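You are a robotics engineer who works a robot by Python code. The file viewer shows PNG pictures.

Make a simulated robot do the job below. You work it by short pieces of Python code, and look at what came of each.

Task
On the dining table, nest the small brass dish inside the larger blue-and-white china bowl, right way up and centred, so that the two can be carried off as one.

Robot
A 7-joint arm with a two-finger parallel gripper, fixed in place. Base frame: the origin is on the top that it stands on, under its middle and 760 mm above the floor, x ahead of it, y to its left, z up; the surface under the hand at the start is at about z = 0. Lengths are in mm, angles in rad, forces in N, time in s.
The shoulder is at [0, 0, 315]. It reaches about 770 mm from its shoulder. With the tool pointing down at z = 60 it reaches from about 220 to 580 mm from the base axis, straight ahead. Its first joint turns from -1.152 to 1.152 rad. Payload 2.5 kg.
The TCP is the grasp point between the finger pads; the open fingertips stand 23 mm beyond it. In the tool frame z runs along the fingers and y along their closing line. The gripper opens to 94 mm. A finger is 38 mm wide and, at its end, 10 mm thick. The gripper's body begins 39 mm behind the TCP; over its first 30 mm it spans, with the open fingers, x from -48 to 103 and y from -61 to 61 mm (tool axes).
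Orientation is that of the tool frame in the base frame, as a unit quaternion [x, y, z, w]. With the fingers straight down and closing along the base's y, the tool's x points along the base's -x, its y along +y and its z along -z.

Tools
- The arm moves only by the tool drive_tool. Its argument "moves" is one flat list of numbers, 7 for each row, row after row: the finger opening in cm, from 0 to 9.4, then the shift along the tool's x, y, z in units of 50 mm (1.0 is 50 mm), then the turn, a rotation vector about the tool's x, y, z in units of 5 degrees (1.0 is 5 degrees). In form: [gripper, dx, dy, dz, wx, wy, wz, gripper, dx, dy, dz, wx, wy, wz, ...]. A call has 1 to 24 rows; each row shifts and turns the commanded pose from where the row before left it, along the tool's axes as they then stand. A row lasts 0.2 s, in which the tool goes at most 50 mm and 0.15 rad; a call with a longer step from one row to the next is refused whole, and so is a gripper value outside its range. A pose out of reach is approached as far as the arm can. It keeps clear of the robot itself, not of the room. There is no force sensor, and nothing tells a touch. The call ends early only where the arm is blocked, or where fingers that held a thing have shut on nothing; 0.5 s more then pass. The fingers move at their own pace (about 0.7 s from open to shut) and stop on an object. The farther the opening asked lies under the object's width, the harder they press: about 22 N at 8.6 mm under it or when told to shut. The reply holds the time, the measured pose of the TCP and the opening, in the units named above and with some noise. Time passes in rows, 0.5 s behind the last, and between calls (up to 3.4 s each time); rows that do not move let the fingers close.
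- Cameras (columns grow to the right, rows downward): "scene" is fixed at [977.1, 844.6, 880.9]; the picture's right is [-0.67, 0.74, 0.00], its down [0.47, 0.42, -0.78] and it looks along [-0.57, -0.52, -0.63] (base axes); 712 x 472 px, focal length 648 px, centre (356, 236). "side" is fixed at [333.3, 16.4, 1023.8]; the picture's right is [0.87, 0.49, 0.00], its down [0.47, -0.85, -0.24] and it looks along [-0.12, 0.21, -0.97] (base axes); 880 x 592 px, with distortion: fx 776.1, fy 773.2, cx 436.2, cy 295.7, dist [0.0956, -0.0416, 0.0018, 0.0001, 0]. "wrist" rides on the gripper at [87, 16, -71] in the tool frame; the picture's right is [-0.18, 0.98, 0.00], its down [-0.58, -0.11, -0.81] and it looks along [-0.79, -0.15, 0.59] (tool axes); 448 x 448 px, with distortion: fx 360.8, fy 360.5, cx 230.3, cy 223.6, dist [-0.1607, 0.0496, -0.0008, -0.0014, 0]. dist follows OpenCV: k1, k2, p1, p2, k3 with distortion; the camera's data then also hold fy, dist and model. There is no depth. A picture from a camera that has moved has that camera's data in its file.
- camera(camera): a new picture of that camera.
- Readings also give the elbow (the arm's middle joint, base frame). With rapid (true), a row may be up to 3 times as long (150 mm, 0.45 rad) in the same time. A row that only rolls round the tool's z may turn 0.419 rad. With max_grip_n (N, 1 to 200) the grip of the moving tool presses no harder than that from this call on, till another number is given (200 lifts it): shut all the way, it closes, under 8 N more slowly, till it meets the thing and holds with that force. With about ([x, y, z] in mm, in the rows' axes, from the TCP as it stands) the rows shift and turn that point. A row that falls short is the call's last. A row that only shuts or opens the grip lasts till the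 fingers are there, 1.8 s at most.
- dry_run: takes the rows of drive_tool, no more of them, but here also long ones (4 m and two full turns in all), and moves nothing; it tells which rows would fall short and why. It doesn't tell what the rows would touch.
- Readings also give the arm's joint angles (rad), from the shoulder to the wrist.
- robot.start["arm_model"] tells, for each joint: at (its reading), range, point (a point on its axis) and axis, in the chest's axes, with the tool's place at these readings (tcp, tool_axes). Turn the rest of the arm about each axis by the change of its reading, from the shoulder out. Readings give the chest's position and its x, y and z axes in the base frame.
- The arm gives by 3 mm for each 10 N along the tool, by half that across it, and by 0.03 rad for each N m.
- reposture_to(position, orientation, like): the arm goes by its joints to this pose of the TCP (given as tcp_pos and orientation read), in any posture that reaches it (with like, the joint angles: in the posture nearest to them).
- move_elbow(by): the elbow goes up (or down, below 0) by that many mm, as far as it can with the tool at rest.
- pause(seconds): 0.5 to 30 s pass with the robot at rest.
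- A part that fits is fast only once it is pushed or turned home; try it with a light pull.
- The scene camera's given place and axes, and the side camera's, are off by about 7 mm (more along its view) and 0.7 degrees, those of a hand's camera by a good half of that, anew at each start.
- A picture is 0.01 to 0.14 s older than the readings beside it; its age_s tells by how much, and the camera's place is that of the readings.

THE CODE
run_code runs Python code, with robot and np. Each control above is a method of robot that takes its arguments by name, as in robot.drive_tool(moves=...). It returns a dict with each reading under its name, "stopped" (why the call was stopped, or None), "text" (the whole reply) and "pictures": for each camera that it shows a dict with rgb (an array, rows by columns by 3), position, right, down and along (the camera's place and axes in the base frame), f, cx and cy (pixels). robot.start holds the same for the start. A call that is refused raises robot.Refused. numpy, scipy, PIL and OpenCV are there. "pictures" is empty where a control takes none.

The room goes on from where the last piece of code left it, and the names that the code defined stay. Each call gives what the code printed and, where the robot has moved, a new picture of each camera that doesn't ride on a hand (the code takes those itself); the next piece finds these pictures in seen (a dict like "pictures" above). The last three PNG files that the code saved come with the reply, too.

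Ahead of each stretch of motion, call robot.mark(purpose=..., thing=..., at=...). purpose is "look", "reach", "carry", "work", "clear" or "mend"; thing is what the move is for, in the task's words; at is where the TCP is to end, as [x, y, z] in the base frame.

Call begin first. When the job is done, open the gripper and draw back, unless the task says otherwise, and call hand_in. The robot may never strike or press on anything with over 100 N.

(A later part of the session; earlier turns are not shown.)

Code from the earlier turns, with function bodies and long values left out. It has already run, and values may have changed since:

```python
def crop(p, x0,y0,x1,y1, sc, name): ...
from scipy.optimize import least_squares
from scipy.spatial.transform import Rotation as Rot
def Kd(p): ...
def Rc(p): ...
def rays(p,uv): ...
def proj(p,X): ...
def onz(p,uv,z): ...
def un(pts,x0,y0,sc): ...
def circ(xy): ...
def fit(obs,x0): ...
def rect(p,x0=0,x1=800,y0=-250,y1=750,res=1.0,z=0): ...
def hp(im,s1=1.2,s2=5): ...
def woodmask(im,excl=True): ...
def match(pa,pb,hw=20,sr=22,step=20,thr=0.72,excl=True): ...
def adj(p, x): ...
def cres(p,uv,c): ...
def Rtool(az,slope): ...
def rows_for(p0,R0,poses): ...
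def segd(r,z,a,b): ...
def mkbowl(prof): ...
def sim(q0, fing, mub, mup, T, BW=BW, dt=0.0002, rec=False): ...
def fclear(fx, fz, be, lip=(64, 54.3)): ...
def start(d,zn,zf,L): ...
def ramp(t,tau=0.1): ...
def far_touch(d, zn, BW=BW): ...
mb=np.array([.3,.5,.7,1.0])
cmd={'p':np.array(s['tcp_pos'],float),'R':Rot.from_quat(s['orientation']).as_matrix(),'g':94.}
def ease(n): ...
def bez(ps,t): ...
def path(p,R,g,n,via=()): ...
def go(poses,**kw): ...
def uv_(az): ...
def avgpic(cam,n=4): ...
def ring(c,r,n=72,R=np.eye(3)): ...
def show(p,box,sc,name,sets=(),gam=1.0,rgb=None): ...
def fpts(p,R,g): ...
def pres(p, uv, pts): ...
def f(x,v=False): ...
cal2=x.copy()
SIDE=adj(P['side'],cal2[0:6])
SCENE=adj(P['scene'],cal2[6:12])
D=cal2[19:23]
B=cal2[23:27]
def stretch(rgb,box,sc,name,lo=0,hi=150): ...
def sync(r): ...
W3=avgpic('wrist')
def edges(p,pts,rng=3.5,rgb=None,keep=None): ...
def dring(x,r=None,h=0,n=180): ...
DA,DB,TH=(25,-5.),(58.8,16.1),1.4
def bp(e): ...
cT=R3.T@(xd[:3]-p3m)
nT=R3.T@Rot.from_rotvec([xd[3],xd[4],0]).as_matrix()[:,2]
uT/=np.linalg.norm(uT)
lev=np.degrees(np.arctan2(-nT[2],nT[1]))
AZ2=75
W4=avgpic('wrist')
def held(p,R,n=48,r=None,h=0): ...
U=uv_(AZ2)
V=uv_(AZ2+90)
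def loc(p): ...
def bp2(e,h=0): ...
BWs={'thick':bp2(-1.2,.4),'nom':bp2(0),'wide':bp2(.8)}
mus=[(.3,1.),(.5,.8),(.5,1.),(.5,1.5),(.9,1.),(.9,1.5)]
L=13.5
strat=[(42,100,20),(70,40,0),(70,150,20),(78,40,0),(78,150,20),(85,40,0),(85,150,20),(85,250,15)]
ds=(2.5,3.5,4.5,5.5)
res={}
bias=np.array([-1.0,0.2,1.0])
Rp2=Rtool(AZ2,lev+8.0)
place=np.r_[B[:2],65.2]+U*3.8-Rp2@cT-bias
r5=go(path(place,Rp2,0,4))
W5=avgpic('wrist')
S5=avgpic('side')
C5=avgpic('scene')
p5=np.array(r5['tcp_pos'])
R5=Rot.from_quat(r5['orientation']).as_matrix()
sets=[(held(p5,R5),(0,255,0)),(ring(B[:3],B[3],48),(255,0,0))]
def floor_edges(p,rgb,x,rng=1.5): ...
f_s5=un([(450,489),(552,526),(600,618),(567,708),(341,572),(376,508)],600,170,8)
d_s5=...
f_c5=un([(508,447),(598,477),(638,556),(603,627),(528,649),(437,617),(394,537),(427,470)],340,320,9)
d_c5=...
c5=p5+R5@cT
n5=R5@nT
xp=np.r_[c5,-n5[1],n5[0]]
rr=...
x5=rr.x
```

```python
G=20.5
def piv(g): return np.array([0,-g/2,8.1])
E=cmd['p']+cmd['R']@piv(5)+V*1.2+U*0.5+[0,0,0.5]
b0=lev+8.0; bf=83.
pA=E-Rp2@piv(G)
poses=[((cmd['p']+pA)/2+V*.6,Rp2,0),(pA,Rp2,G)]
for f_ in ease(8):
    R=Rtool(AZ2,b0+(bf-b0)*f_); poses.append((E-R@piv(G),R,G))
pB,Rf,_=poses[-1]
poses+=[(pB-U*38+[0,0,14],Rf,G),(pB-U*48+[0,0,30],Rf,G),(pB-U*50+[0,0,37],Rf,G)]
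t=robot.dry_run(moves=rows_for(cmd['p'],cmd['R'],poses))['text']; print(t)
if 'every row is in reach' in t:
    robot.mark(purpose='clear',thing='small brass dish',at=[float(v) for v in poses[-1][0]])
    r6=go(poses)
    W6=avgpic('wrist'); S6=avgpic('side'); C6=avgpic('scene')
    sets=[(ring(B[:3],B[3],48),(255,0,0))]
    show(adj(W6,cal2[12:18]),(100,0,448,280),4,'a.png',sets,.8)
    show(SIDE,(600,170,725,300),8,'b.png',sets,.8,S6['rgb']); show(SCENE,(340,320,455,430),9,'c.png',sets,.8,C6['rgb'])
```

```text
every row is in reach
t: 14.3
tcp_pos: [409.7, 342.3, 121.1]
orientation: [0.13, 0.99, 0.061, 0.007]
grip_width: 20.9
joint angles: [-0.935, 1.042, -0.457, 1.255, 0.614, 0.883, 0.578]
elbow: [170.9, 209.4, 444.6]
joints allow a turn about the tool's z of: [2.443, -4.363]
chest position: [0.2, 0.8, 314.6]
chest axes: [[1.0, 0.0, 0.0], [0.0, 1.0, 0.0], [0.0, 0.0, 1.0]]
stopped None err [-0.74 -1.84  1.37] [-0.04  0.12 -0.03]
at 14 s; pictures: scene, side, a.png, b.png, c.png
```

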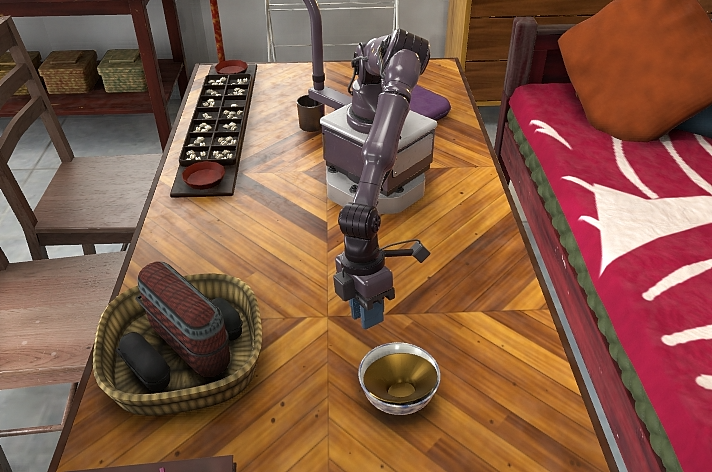

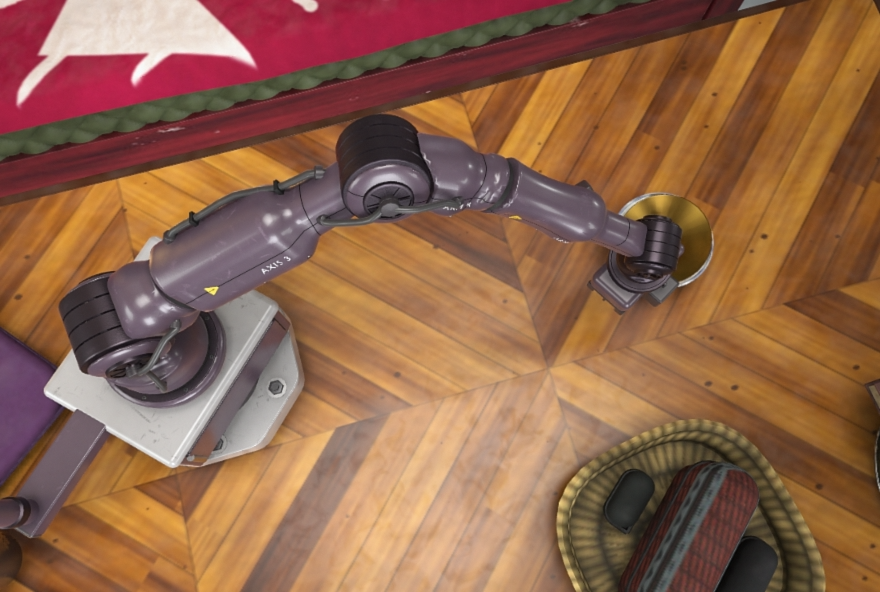

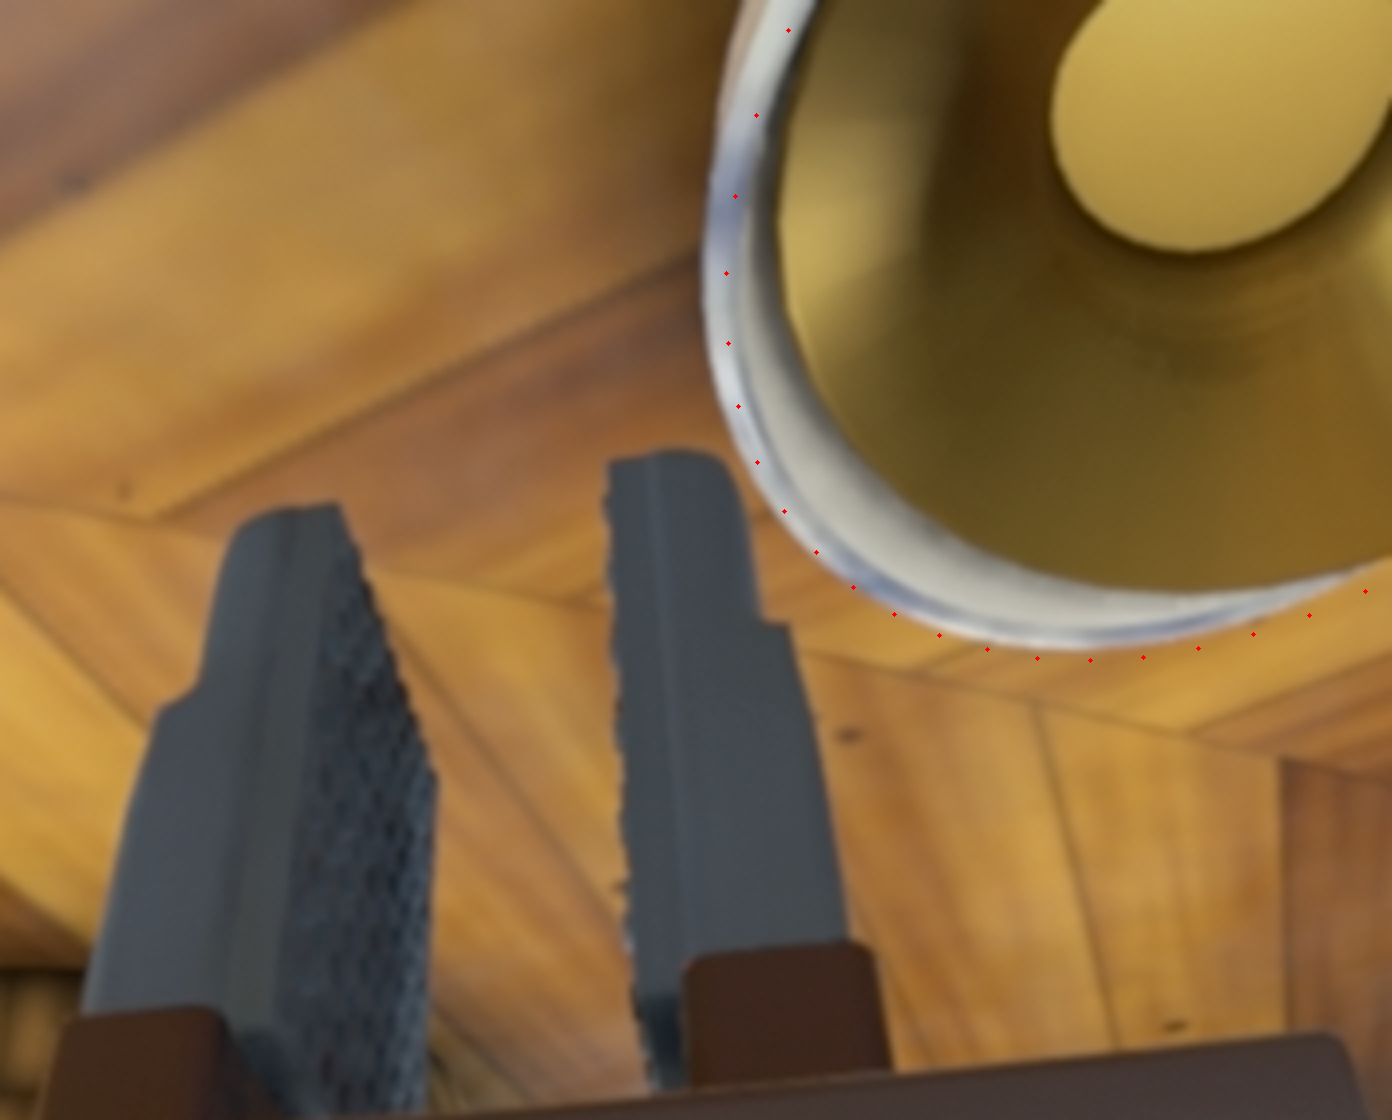

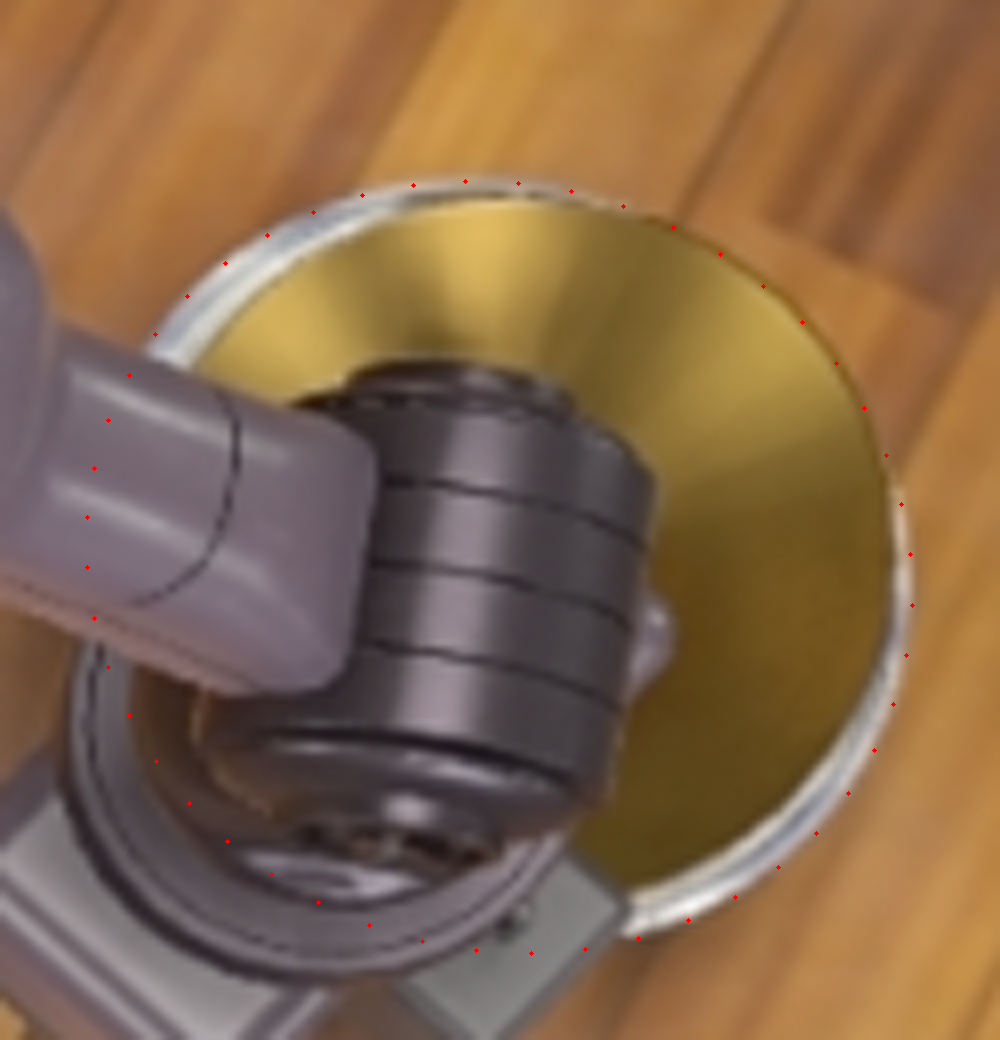

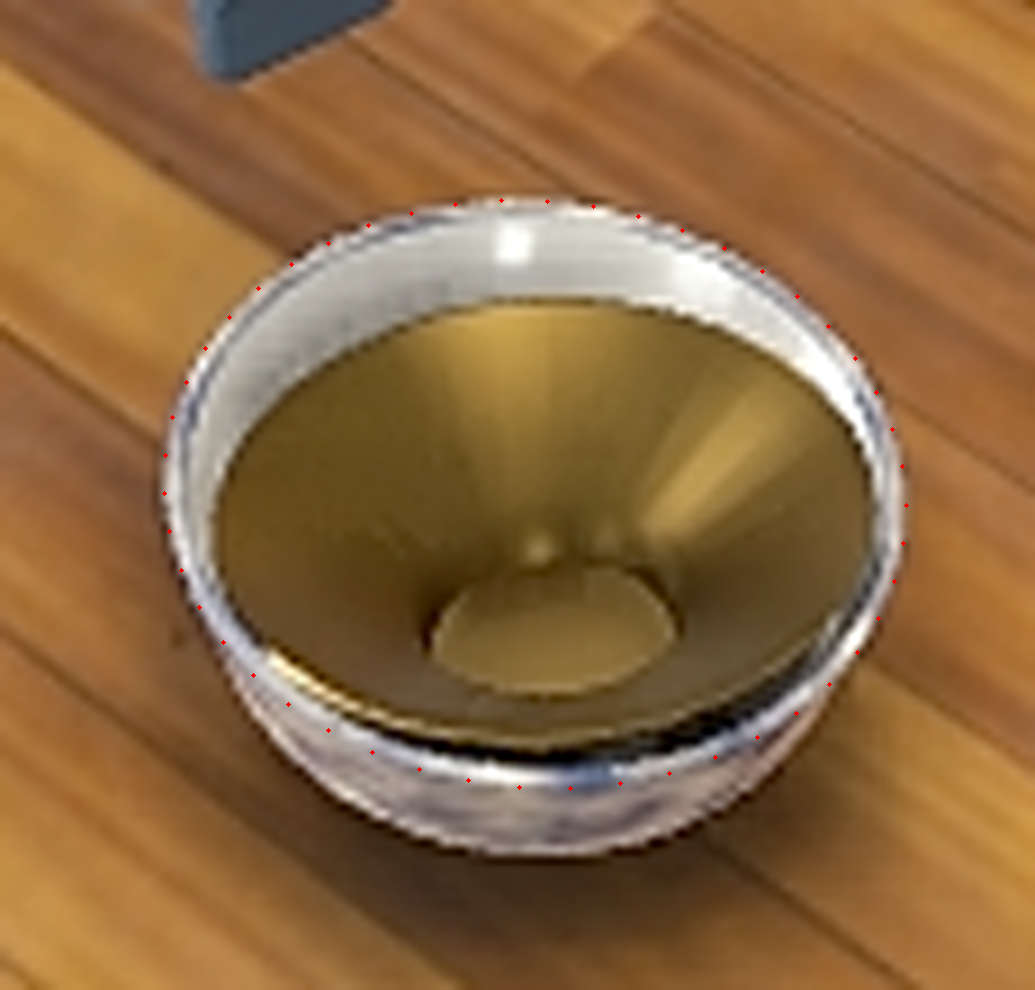

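```python
p6=np.array(r6['tcp_pos']); R6=Rot.from_quat(r6['orientation']).as_matrix(); W6c=adj(W6,cal2[12:18])
d_c6=un([(570,296),(680,306),(780,350),(850,420),(877,500),(860,585),(800,655),(710,713),(620,742),(530,751),(420,738),(330,702),(262,655),(222,590),(212,530),(240,455),(310,380),(400,328),(480,303)],340,320,9)
f_c6=un([(570,561),(645,578),(679,622),(645,668),(545,696),(465,682),(431,642),(470,590)],340,320,9)
d_s6=un([(195,358),(270,278),(370,222),(480,197),(600,205),(700,238),(790,302),(860,395),(895,520),(892,640),(855,750),(780,835),(660,900)],600,170,8)
b_w6=un([(718,140),(704,230),(702,310),(720,410),(770,505),(850,585),(960,637),(1070,652),(1200,632),(1300,597)],100,0,4)
d_w6=un([(790,100),(778,200),(785,300),(820,400),(890,490),(980,553),(1100,590),(1220,592),(1320,577)],100,0,4)
f_w6=un([(1095,5),(1058,65),(1052,135),(1090,213),(1190,254),(1300,215),(1380,120)],100,0,4)
def shiftcam(p,dv): q=dict(p); q['position']=p['position']+dv; return q
def f6(x):
    w_=shiftcam(W6c,x[5:8])
    return np.r_[pres(SIDE,d_s6,dring(x))/.5,pres(SCENE,d_c6,dring(x))/.5,pres(SCENE,f_c6,dring(x,22.4,-31.1))/.5,pres(w_,b_w6,ring(B[:3],B[3],180)),pres(w_,d_w6,dring(x)),pres(w_,f_w6,dring(x,22.6,-31.1)),x[5:8]/2]
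rr=least_squares(f6,np.r_[B[:2],48,.15,-.04,0,0,0],x_scale=[1,1,1,.02,.02,1,1,1]); x6=rr.x
def report(x):
    n=Rot.from_rotvec([x[3],x[4],0]).as_matrix()[:,2]
    print('centre',loc(x[:3]),'tilt',np.degrees(np.arccos(n[2])).round(1),'high side az',np.degrees(np.arctan2(-n[1],-n[0])).round(0),'rim z',dring(x)[:,2].min().round(1),dring(x)[:,2].max().round(1),'foot',loc(x[:3]-33.5*n))
report(x6); print('hand true minus reading',x6[5:8],'true minus cmd',p6+x6[5:8]-cmd['p'],np.std(rr.fun))
```

```text
centre [ 4.18 -1.29 51.75] tilt 11.9 high side az 75.0 rim z 39.4 64.2 foot [11.09 -1.27 18.98]
hand true minus reading [1.39 1.77 2.12] true minus cmd [ 0.65 -0.07  3.49] 1.3972817215509399
at 14 s; pictures: none, as the robot has not moved
```

```python
print(rr.fun.round(1))
sets=[(dring(x6,n=60),(0,255,0)),(dring(x6,22.5,-31.1,24),(0,255,0)),(ring(B[:3],B[3],48),(255,0,0))]
show(shiftcam(W6c,x6[5:8]),(240,0,448,180),6,'a.png',sets,.8)
show(SIDE,(600,170,725,300),8,'b.png',sets,.8,S6['rgb']); show(SCENE,(340,320,455,430),9,'c.png',sets,.8,C6['rgb'])
for name,bw in {'thick':bp2(-1.2,.4),'cone':mkbowl([(0,4),(27,4),(44,11),(53,21),(56.5,31),(63.6,54)])}.items():
    n=len(mb); far=lambda t:(np.full(n,-200.),np.full(n,200.),np.full(n,1.5),np.full(n,10.))
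    ql,_,_=sim(start(np.zeros(n),np.full(n,53.),np.full(n,53.),0)[0],far,mb,np.ones(n),.4,bw); zs=ql[0,1]+DB[1]
    q1,_,_=sim(start(np.full(n,-3.5),np.full(n,zs+13.2),np.full(n,zs-11.2),0)[0],far,mb,np.ones(n),.4,bw)
    print(name,zs,np.degrees(q1[:,2]))
    for lx in (-50,-45):
      for muf in (.5,1.):
        angs=np.array([55,62,70.,78]); Q=np.tile(q1,(len(angs),1)); an=np.radians(np.repeat(angs,len(mb))); MB=np.tile(mb,len(angs)); n=len(Q)
        def wallz(lx): return DB[1]-(DB[0]-np.hypot(lx,18))*0.624+2.4/0.848
        lz=wallz(lx); c,s_=np.cos(Q[:,2]),np.sin(Q[:,2]); wx=Q[:,0]+c*lx-s_*lz; wz=Q[:,1]+s_*lx+c*lz
        S=np.zeros(n)
        for _ in range(40): S=(wz-(zs-DB[1]+wallz(wx+S*np.cos(an))))/np.sin(an)
        def fing(t):
            sft=np.minimum(S,20*t-2); return wx+sft*np.cos(an)-60,wz-sft*np.sin(an)-1,np.full(n,np.pi/2),np.full(n,59.)
        q2,fm,_=sim(Q,fing,MB,np.full(n,muf),1.5,bw)
        for a_,S_,t_,f_ in zip(angs,S[::len(mb)],np.degrees(q2[:,2]).reshape(len(angs),-1),fm.reshape(len(angs),-1)): print('  ',lx,muf,a_,S_.round(0),t_.round(1),f_.round(1))
```

```text
[ 1.2  1.1  0.6  0.1 -0.5 -0.2 -0.4 -0.5 -1.3  0.3  3.   3.1  2.3 -0.8  0.1 -0.3 -0.6 -0.1  0.9  0.5  1.1  1.2  0.9  0.3 -0.6 -0.3 -0.8 -0.8 -1.9
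 -2.  -1.3 -0.6 -1.2  0.1  0.5 -4.4 -6.8 -3.6  0.4 -1.2  0.3  0.1  0.3  0.4 -0.5 -0.3  0.4  0.8 -0.2 -0.8  0.7 -0.5 -0.6 -0.6 -0.6  0.2  0.5  0.
  0.3 -0.5  0.4 -0.3 -0.4  0.8 -0.2 -1.   0.7  0.9  1.1]
thick 51.49445338149418 [-5.99 -5.91 -6.   -6.24]
   -50 0.5 55.0 7.0 [-0.5 -1.1 -2.8 -4.3] [ 2.   4.3 11.7 18.8]
   -50 0.5 62.0 5.0 [-1.4 -1.7 -2.4 -4.1] [ 4.6  6.8 10.7 20.1]
   -50 0.5 70.0 4.0 [-2.  -2.2 -2.5 -3.9] [ 6.9  9.2 12.4 21. ]
   -50 0.5 78.0 4.0 [-2.4 -2.5 -2.7 -3.8] [ 9.2 11.5 14.  21.6]
   -50 1.0 55.0 7.0 [-0.2 -0.7 -1.2 -1.4] [1.2 3.1 5.6 7.3]
   -50 1.0 62.0 5.0 [-1.2 -1.4 -1.7 -2. ] [ 3.9  5.7  7.5 10.4]
   -50 1.0 70.0 4.0 [-1.9 -2.  -2.2 -2.4] [ 6.5  8.4 10.5 14.4]
   -50 1.0 78.0 4.0 [-2.4 -2.4 -2.5 -2.8] [ 9.  11.1 13.2 17.2]
   -45 0.5 55.0 5.0 [-1.7 -2.4 -4.  -4.6] [ 4.4  6.9 12.3 15.1]
   -45 0.5 62.0 4.0 [-2.4 -2.8 -3.8 -4.5] [ 6.4  8.7 12.9 16.4]
   -45 0.5 70.0 4.0 [-3.  -3.1 -3.7 -4.5] [ 8.4 10.3 13.3 17.4]
   -45 0.5 78.0 3.0 [-3.4 -3.5 -3.7 -4.4] [ 9.6 11.6 13.9 18.1]
   -45 1.0 55.0 5.0 [-1.3 -1.8 -2.1 -2.5] [ 3.5  5.5  7.2 10.1]
   -45 1.0 62.0 4.0 [-2.2 -2.4 -2.6 -2.9] [ 5.8  7.6  9.4 12.5]
   -45 1.0 70.0 4.0 [-2.9 -3.  -3.1 -3.3] [ 8.1  9.9 11.6 14.4]
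   -45 1.0 78.0 3.0 [-3.3 -3.3 -3.5 -3.7] [ 9.5 11.3 13.2 16.6]
cone 49.47452221278072 [-10.99 -10.95 -10.88 -10.98]
   -50 0.5 55.0 16.0 [-2.2 -3.2 -3.3 -5.9] [ 6.  10.  12.2 23.8]
   -50 0.5 62.0 13.0 [-1.4 -2.4 -2.5 -3.9] [ 4.6  9.1 11.  18.6]
   -50 0.5 70.0 11.0 [-0.9 -1.9 -2.  -2.9] [ 3.7  8.1  9.8 18.6]
   -50 0.5 78.0 9.0 [-1.5 -1.7 -1.9 -3.3] [ 5.8  8.7 11.6 22.8]
   -50 1.0 55.0 16.0 [-1.6 -2.9 -3.1 -3.1] [ 4.8  9.5 11.8 14.1]
   -50 1.0 62.0 13.0 [-1.  -2.4 -2.6 -2.6] [ 3.8  9.1 11.5 13.7]
   -50 1.0 70.0 11.0 [-0.7 -2.  -2.2 -2.1] [ 3.3  8.5 10.9 12.7]
   -50 1.0 78.0 9.0 [-1.4 -1.5 -1.6 -1.7] [ 5.5  8.  10.4 14. ]
   -45 0.5 55.0 14.0 [-3.1 -4.  -4.5 -7.4] [ 7.1 10.7 13.4 25. ]
   -45 0.5 62.0 11.0 [-2.3 -3.4 -3.7 -6.6] [ 6.3 10.4 13.  27.6]
   -45 0.5 70.0 9.0 [-2.  -3.1 -3.4 -5.7] [ 6.  10.6 13.2 25.6]
   -45 0.5 78.0 8.0 [-3.3 -3.6 -3.9 -5.6] [ 9.1 12.5 15.7 27. ]
   -45 1.0 55.0 14.0 [-2.3 -3.5 -3.7 -3.7] [ 5.7  9.8 12.  14.3]
   -45 1.0 62.0 11.0 [-1.7 -3.1 -3.2 -3.2] [ 5.   9.8 12.1 14.6]
   -45 1.0 70.0 9.0 [-1.9 -2.8 -3.  -3.1] [ 5.7  9.9 12.5 15.3]
   -45 1.0 78.0 8.0 [-3.2 -3.4 -3.6 -3.7] [ 8.9 11.9 14.8 18.8]
at 14 s; pictures: a.png, b.png, c.png
```

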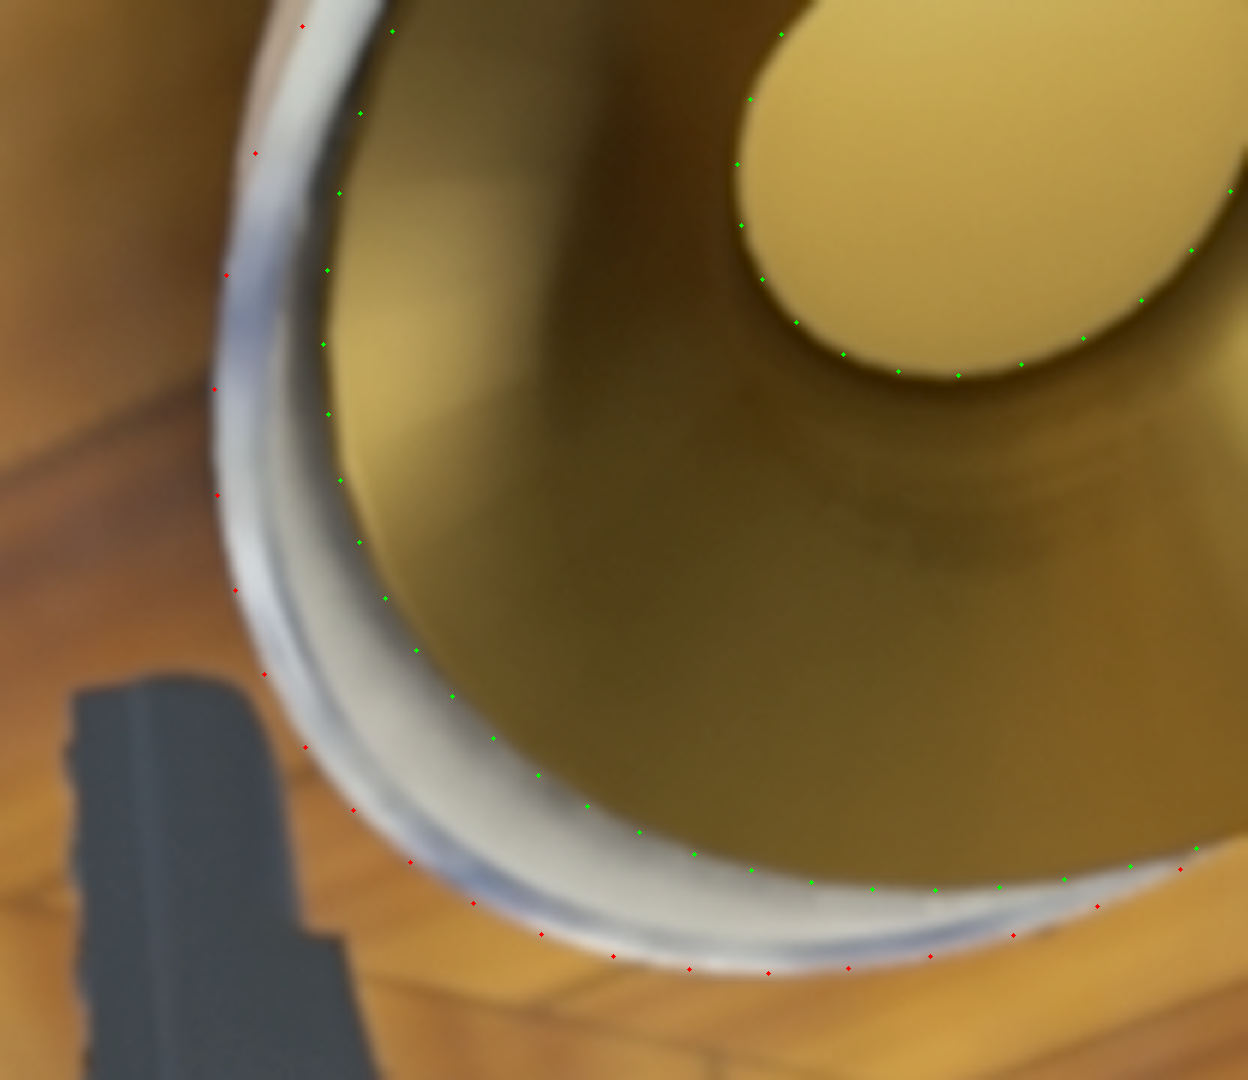

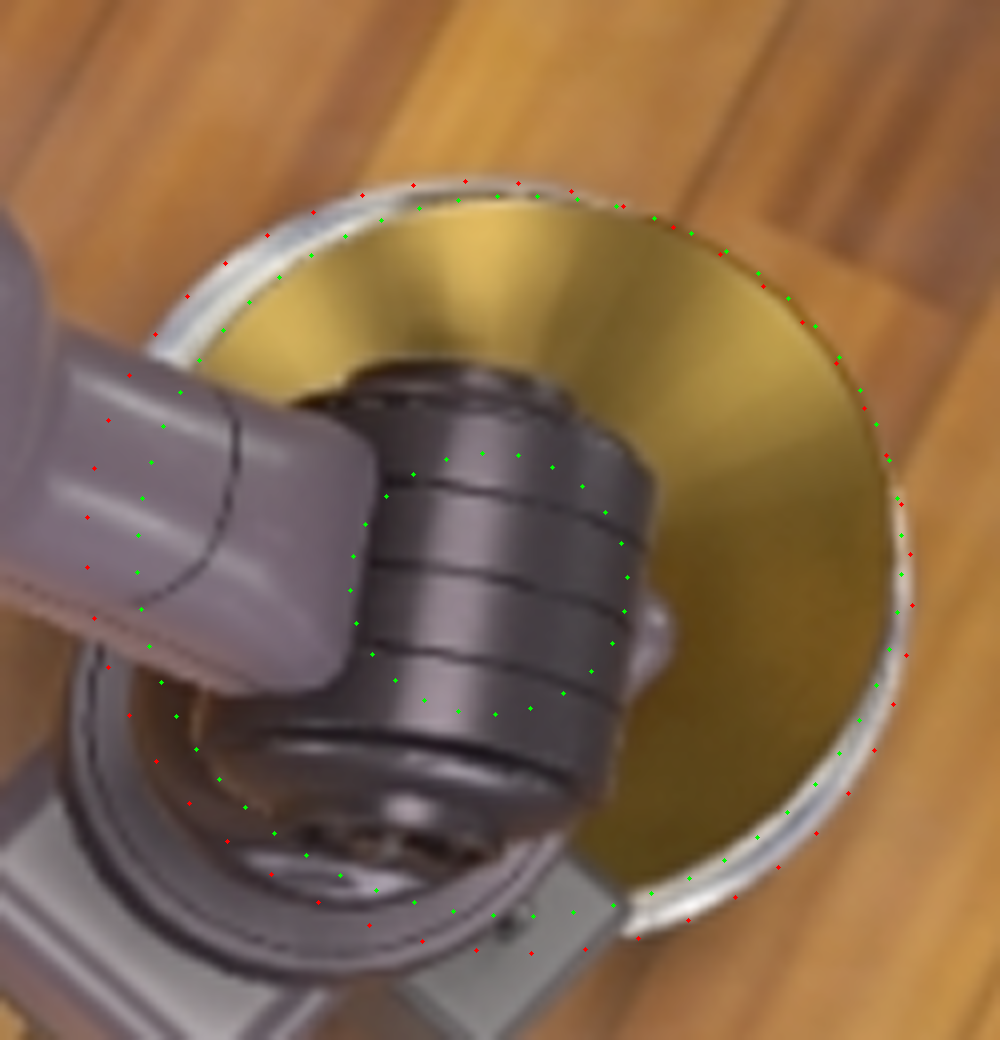

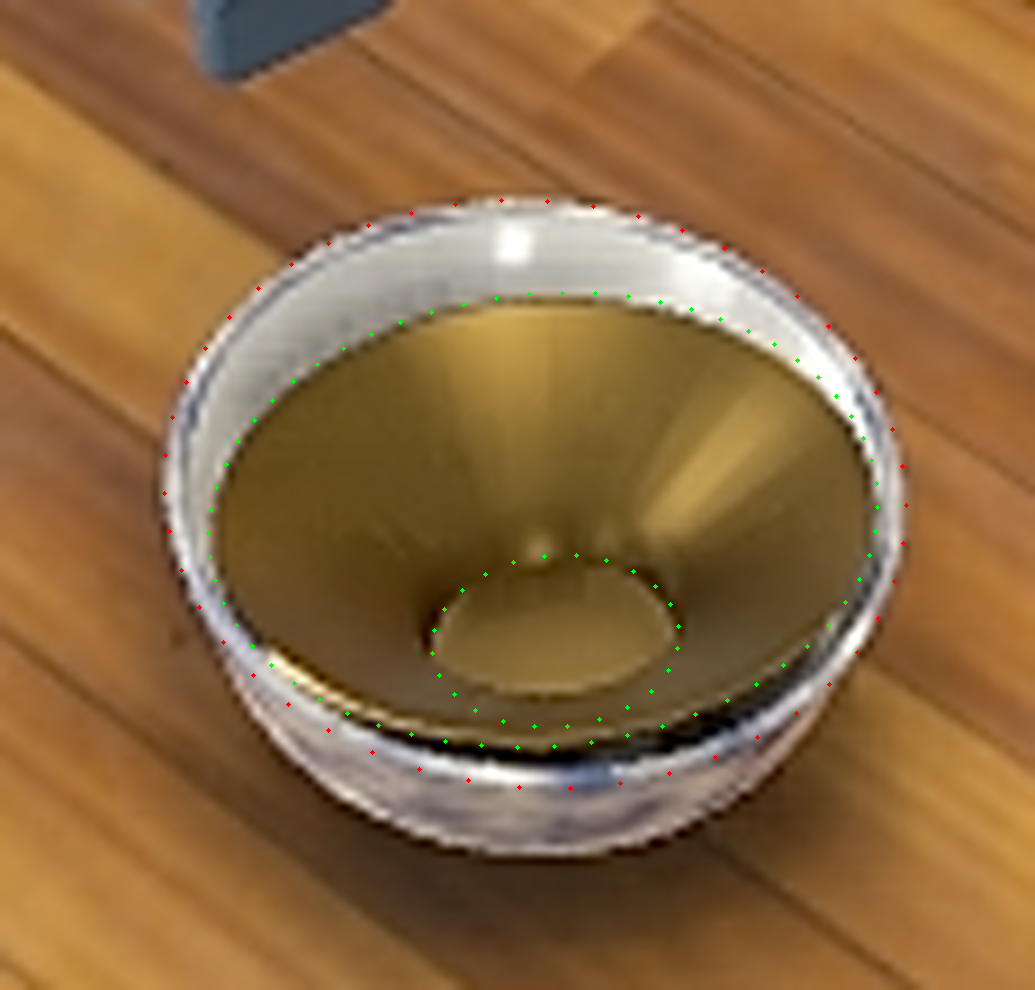

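```python
f_c6=un([(570,561),(645,578),(679,622),(431,642),(470,590)],340,320,9)
rr=least_squares(f6,x6,x_scale=[1,1,1,.02,.02,1,1,1]); x6=rr.x
report(x6); print('hand true minus reading',x6[5:8],'true minus cmd',p6+x6[5:8]-cmd['p'],np.std(rr.fun))
off=np.array([-0.2,-0.3,1.6])
def wpt(x,y,z): return np.r_[B[:2],z]+U*x+V*y
Rn=Rtool(AZ2,66); tipT=np.array([0,G/2+9,23])
def tcp_for(x,y,z): return wpt(x,y,z)-Rn@tipT-off
def gaps(p,R,x):
    # height of the fingertip corners over the dish's inner wall
    Rd=Rot.from_rotvec([x[3],x[4],0]).as_matrix()
    c=np.array([(sx,y,23) for y in (G/2+9,-G/2-9) for sx in (-18,18)])@R.T+p+off; l=(c-x[:3])@Rd; r=np.hypot(l[:,0],l[:,1])
    return np.where(r<60,l[:,2]-(0.5-(58.5-np.maximum(r,23))*.626),c[:,2]-57)
pre_n=tcp_for(57,-1,64); end_n=tcp_for(50,0,47.5)
poses=path(pre_n,Rn,G,7,via=[pre_n+[0,0,35]-U*8])
poses+=[(pre_n+(end_n-pre_n)*f_,Rn,G) for f_ in (.25,.45,.62,.78,.91,1)]
for p,R,g in poses: print(loc(p+off+R@tipT),gaps(p,R,x6))
print('if level',gaps(end_n,Rn,np.r_[B[:2],50.2,0,0]))
print(robot.dry_run(moves=rows_for(cmd['p'],cmd['R'],poses))['text'])
show(SCENE,(340,290,400,340),16,'a.png',[(fpts(cmd['p']+off,cmd['R'],G),(255,0,255))],.8,C6['rgb'])
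```

```text
centre [ 4.46 -1.39 51.17] tilt 12.0 high side az 74.0 rim z 38.7 63.7 foot [11.42 -1.5  18.4 ]
hand true minus reading [1.24 1.87 2.17] true minus cmd [0.5  0.02 3.53] 0.8528940163264138
[-63.95   0.47 100.5 ] [61.6  61.09 38.01 38.01]
[-43.15   0.2   99.36] [67.96 67.3  35.26 35.26]
[-16.45  -0.14  96.83] [70.67 70.79 51.14 50.78]
[11.77 -0.5  92.  ] [59.92 59.3  53.14 52.65]
[36.72 -0.8  83.82] [34.92 34.76 41.29 41.41]
[52.68 -0.97 72.26] [12.57 12.53 25.05 25.16]
[57. -1. 64.] [ 2.11  2.07 14.63 14.37]
[55.25 -0.75 59.88] [ 0.01 -0.14 11.62 11.58]
[53.85 -0.55 56.57] [-1.66 -1.92  8.68  8.8 ]
[52.66 -0.38 53.77] [-3.09 -3.43  6.18  6.3 ]
[51.54 -0.22 51.13] [-4.44 -4.87  3.84  3.95]
[50.63 -0.09 48.98] [-5.53 -6.04  1.93  2.04]
[50.   0.  47.5] [-6.29 -6.86  0.61  0.72]
if level [0.15 0.15 3.16 3.16]
every row is in reach
at 14 s; pictures: scene, side, a.png
```

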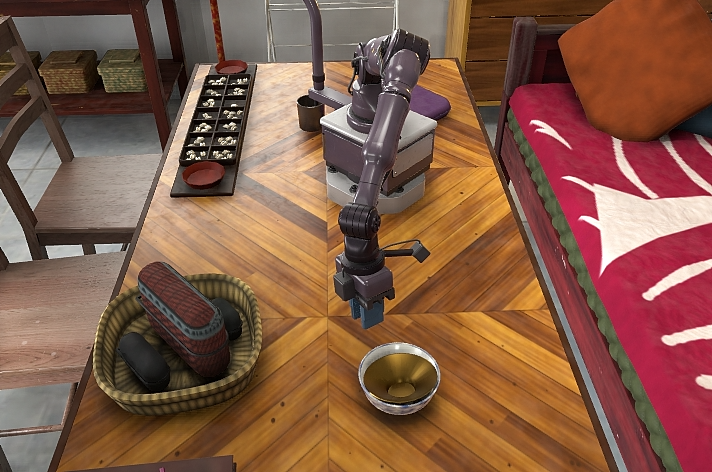

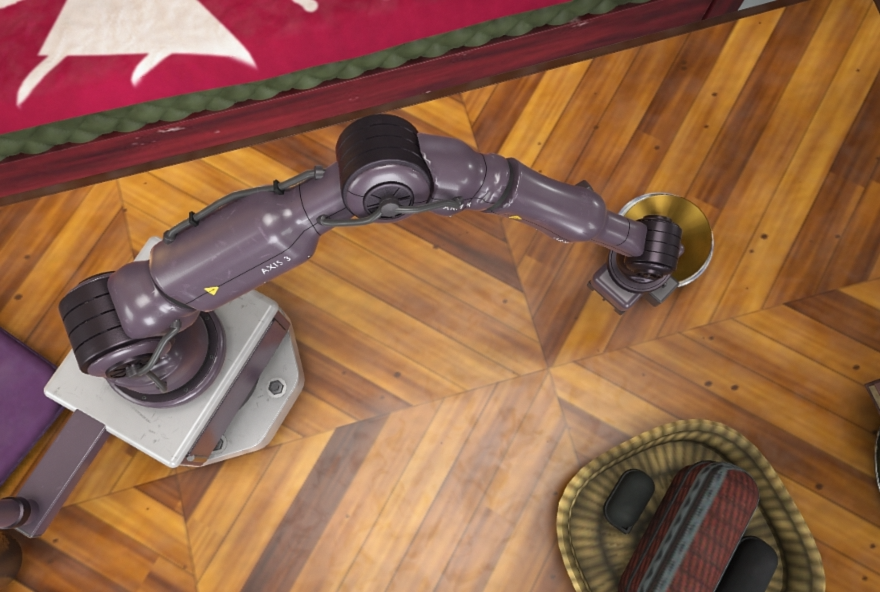

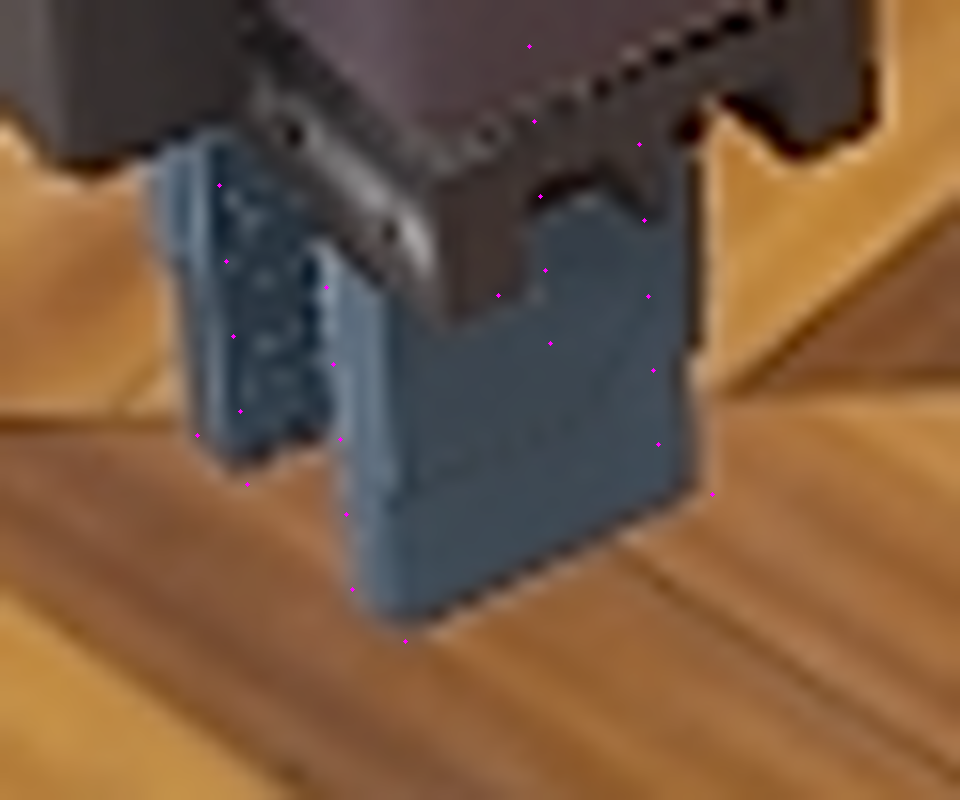

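```python
robot.mark(purpose='work',thing='small brass dish',at=[float(v) for v in end_n+off])
r7=go(poses)
W7=avgpic('wrist'); S7=avgpic('side'); C7=avgpic('scene')
sets=[(ring(B[:3],B[3],48),(255,0,0))]
show(adj(W7,cal2[12:18]),(0,0,448,300),3,'a.png',sets,.8)
show(SCENE,(340,320,455,430),9,'c.png',sets,.8,C7['rgb'])
```

```text
t: 17.4
tcp_pos: [443.3, 459.8, 62.4]
orientation: [0.126, 0.969, 0.208, 0.029]
grip_width: 21.5
joint angles: [-0.848, 1.424, -0.316, 0.66, 0.723, 0.787, 0.668]
elbow: [202.2, 222.7, 330.7]
joints allow a turn about the tool's z of: [2.443, -4.014]
chest position: [0.2, 0.8, 314.6]
chest axes: [[1.0, 0.0, 0.0], [0.0, 1.0, 0.0001], [0.0, -0.0001, 1.0]]
stopped None err [1.46 0.8  3.32] [-0.26 -0.14 -0.21]
at 17 s; pictures: scene, side, a.png, c.png
```

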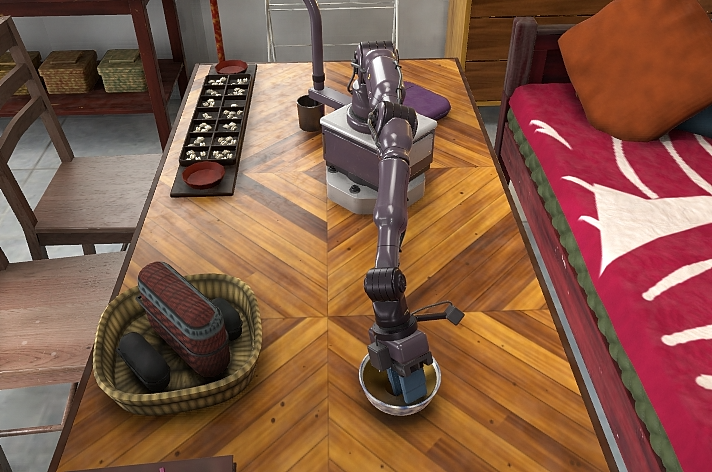

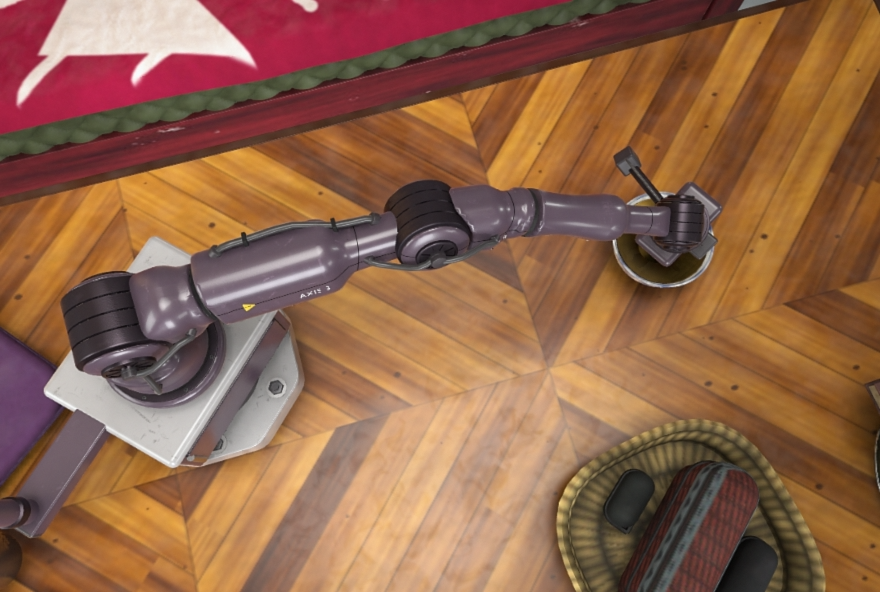

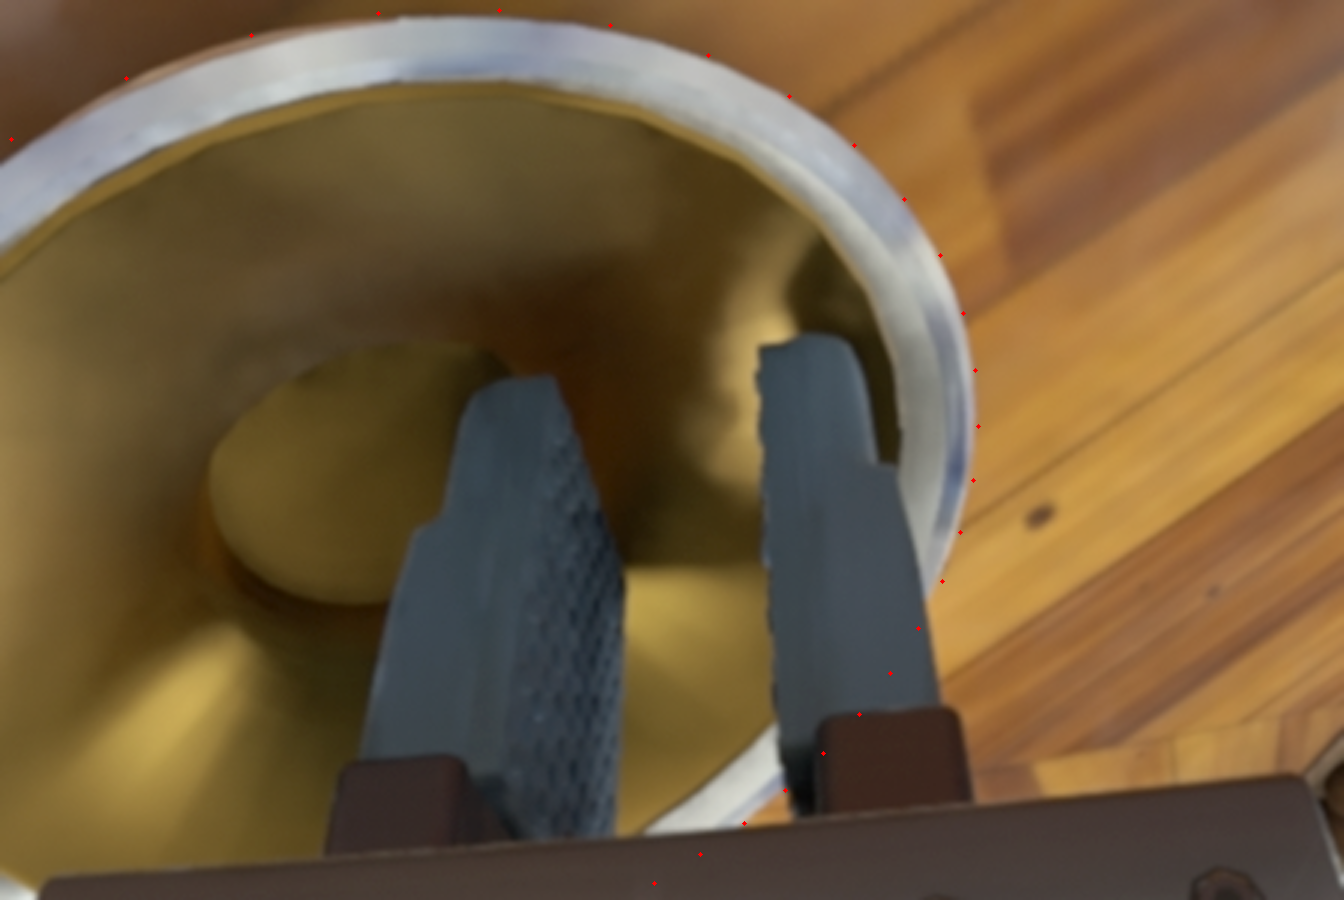

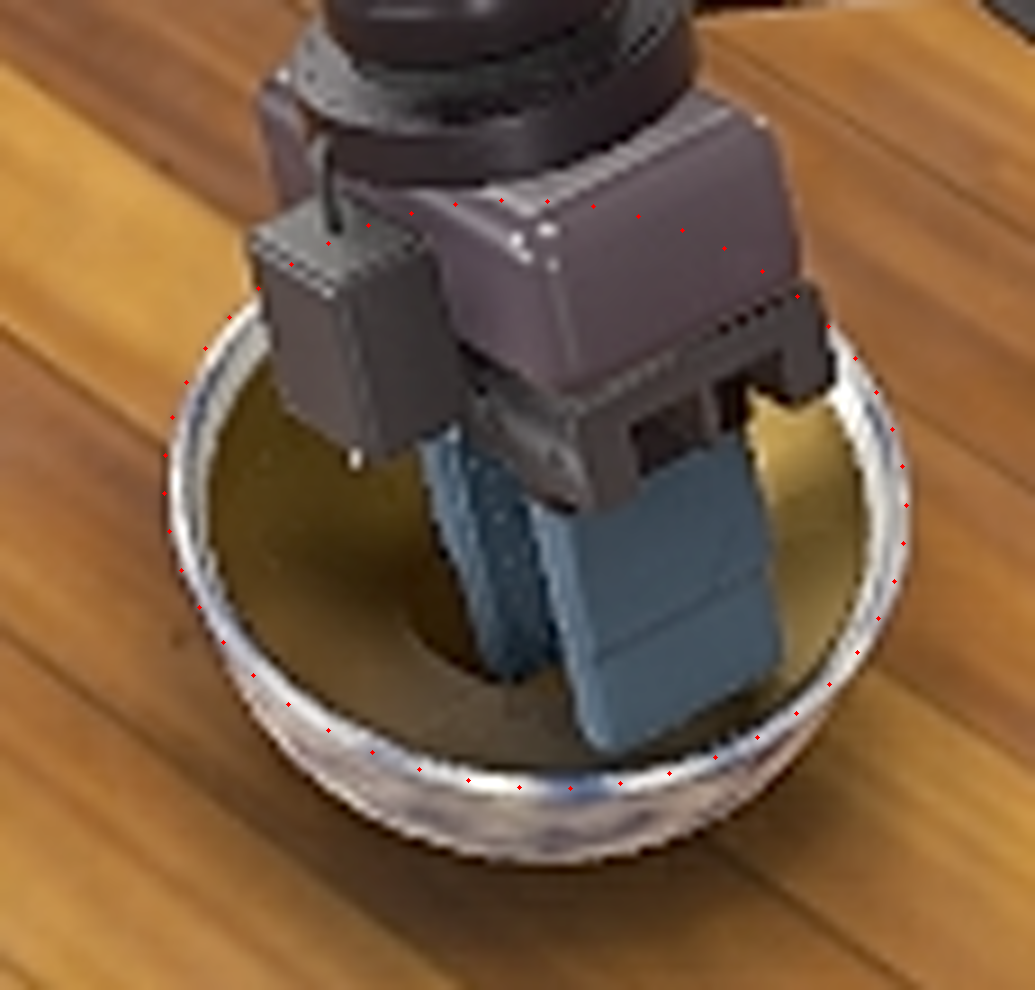

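```python
W7c=adj(W7,cal2[12:18])
b_w7=un([(430,16),(560,20),(680,48),(790,100),(870,165),(935,250),(968,350),(974,430),(960,520),(938,580)],0,0,3)
d_w7=un([(640,108),(740,156),(820,222),(870,300),(895,380),(902,440),(770,728),(700,790),(645,830)],0,0,3)
f_w7=un([(210,465),(215,520),(250,568),(310,598),(375,604)],0,0,3)
b_c7=un([(250,305),(195,375),(168,480),(190,590),(870,635),(902,560),(910,490),(893,415),(850,350)],340,320,9)
d_c7=un([(268,358),(225,420),(206,500),(222,590),(838,405),(862,460),(871,520),(858,595)],340,320,9)
def f7(x):
    w_=shiftcam(W7c,x[5:8]); bb=dring(x[8:13],B[3])
    return np.r_[pres(SCENE,d_c7,dring(x))/.5,pres(SCENE,b_c7,bb)/.5,pres(w_,b_w7,bb)/1.5,pres(w_,d_w7,dring(x))/1.5,pres(w_,f_w7,dring(x,22.6,-31.1)),x[5:8]/1.5,(x[10]-B[2])/.5,x[11:13]/.02]
rr=least_squares(f7,np.r_[B[:2],50,0,0,0,0,0,B[:3],0,0],x_scale=[1,1,1,.02,.02,1,1,1,1,1,1,.02,.02]); x7=rr.x
report(x7); print('bowl',loc(x7[8:11]),np.degrees(x7[11:]),'cam',x7[5:8],np.std(rr.fun))
sets=[(dring(x7,n=60),(0,255,0)),(dring(x7,22.5,-31.1,24),(0,255,0)),(dring(x7[8:13],B[3],n=48),(255,0,0))]
show(shiftcam(W7c,x7[5:8]),(0,0,448,300),3,'a.png',sets,.8); show(SIDE,(600,170,725,300),8,'b.png',sets,.8,S7['rgb'])
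```

```text
centre [ 0.9   0.35 48.59] tilt 0.5 high side az -4.0 rim z 48.1 49.1 foot [ 0.95  0.09 15.09]
bowl [ 0.95  0.37 54.51] [0.14 0.39] cam [-0.34  1.28  0.26] 0.44645263857263506
at 17 s; pictures: a.png, b.png
```

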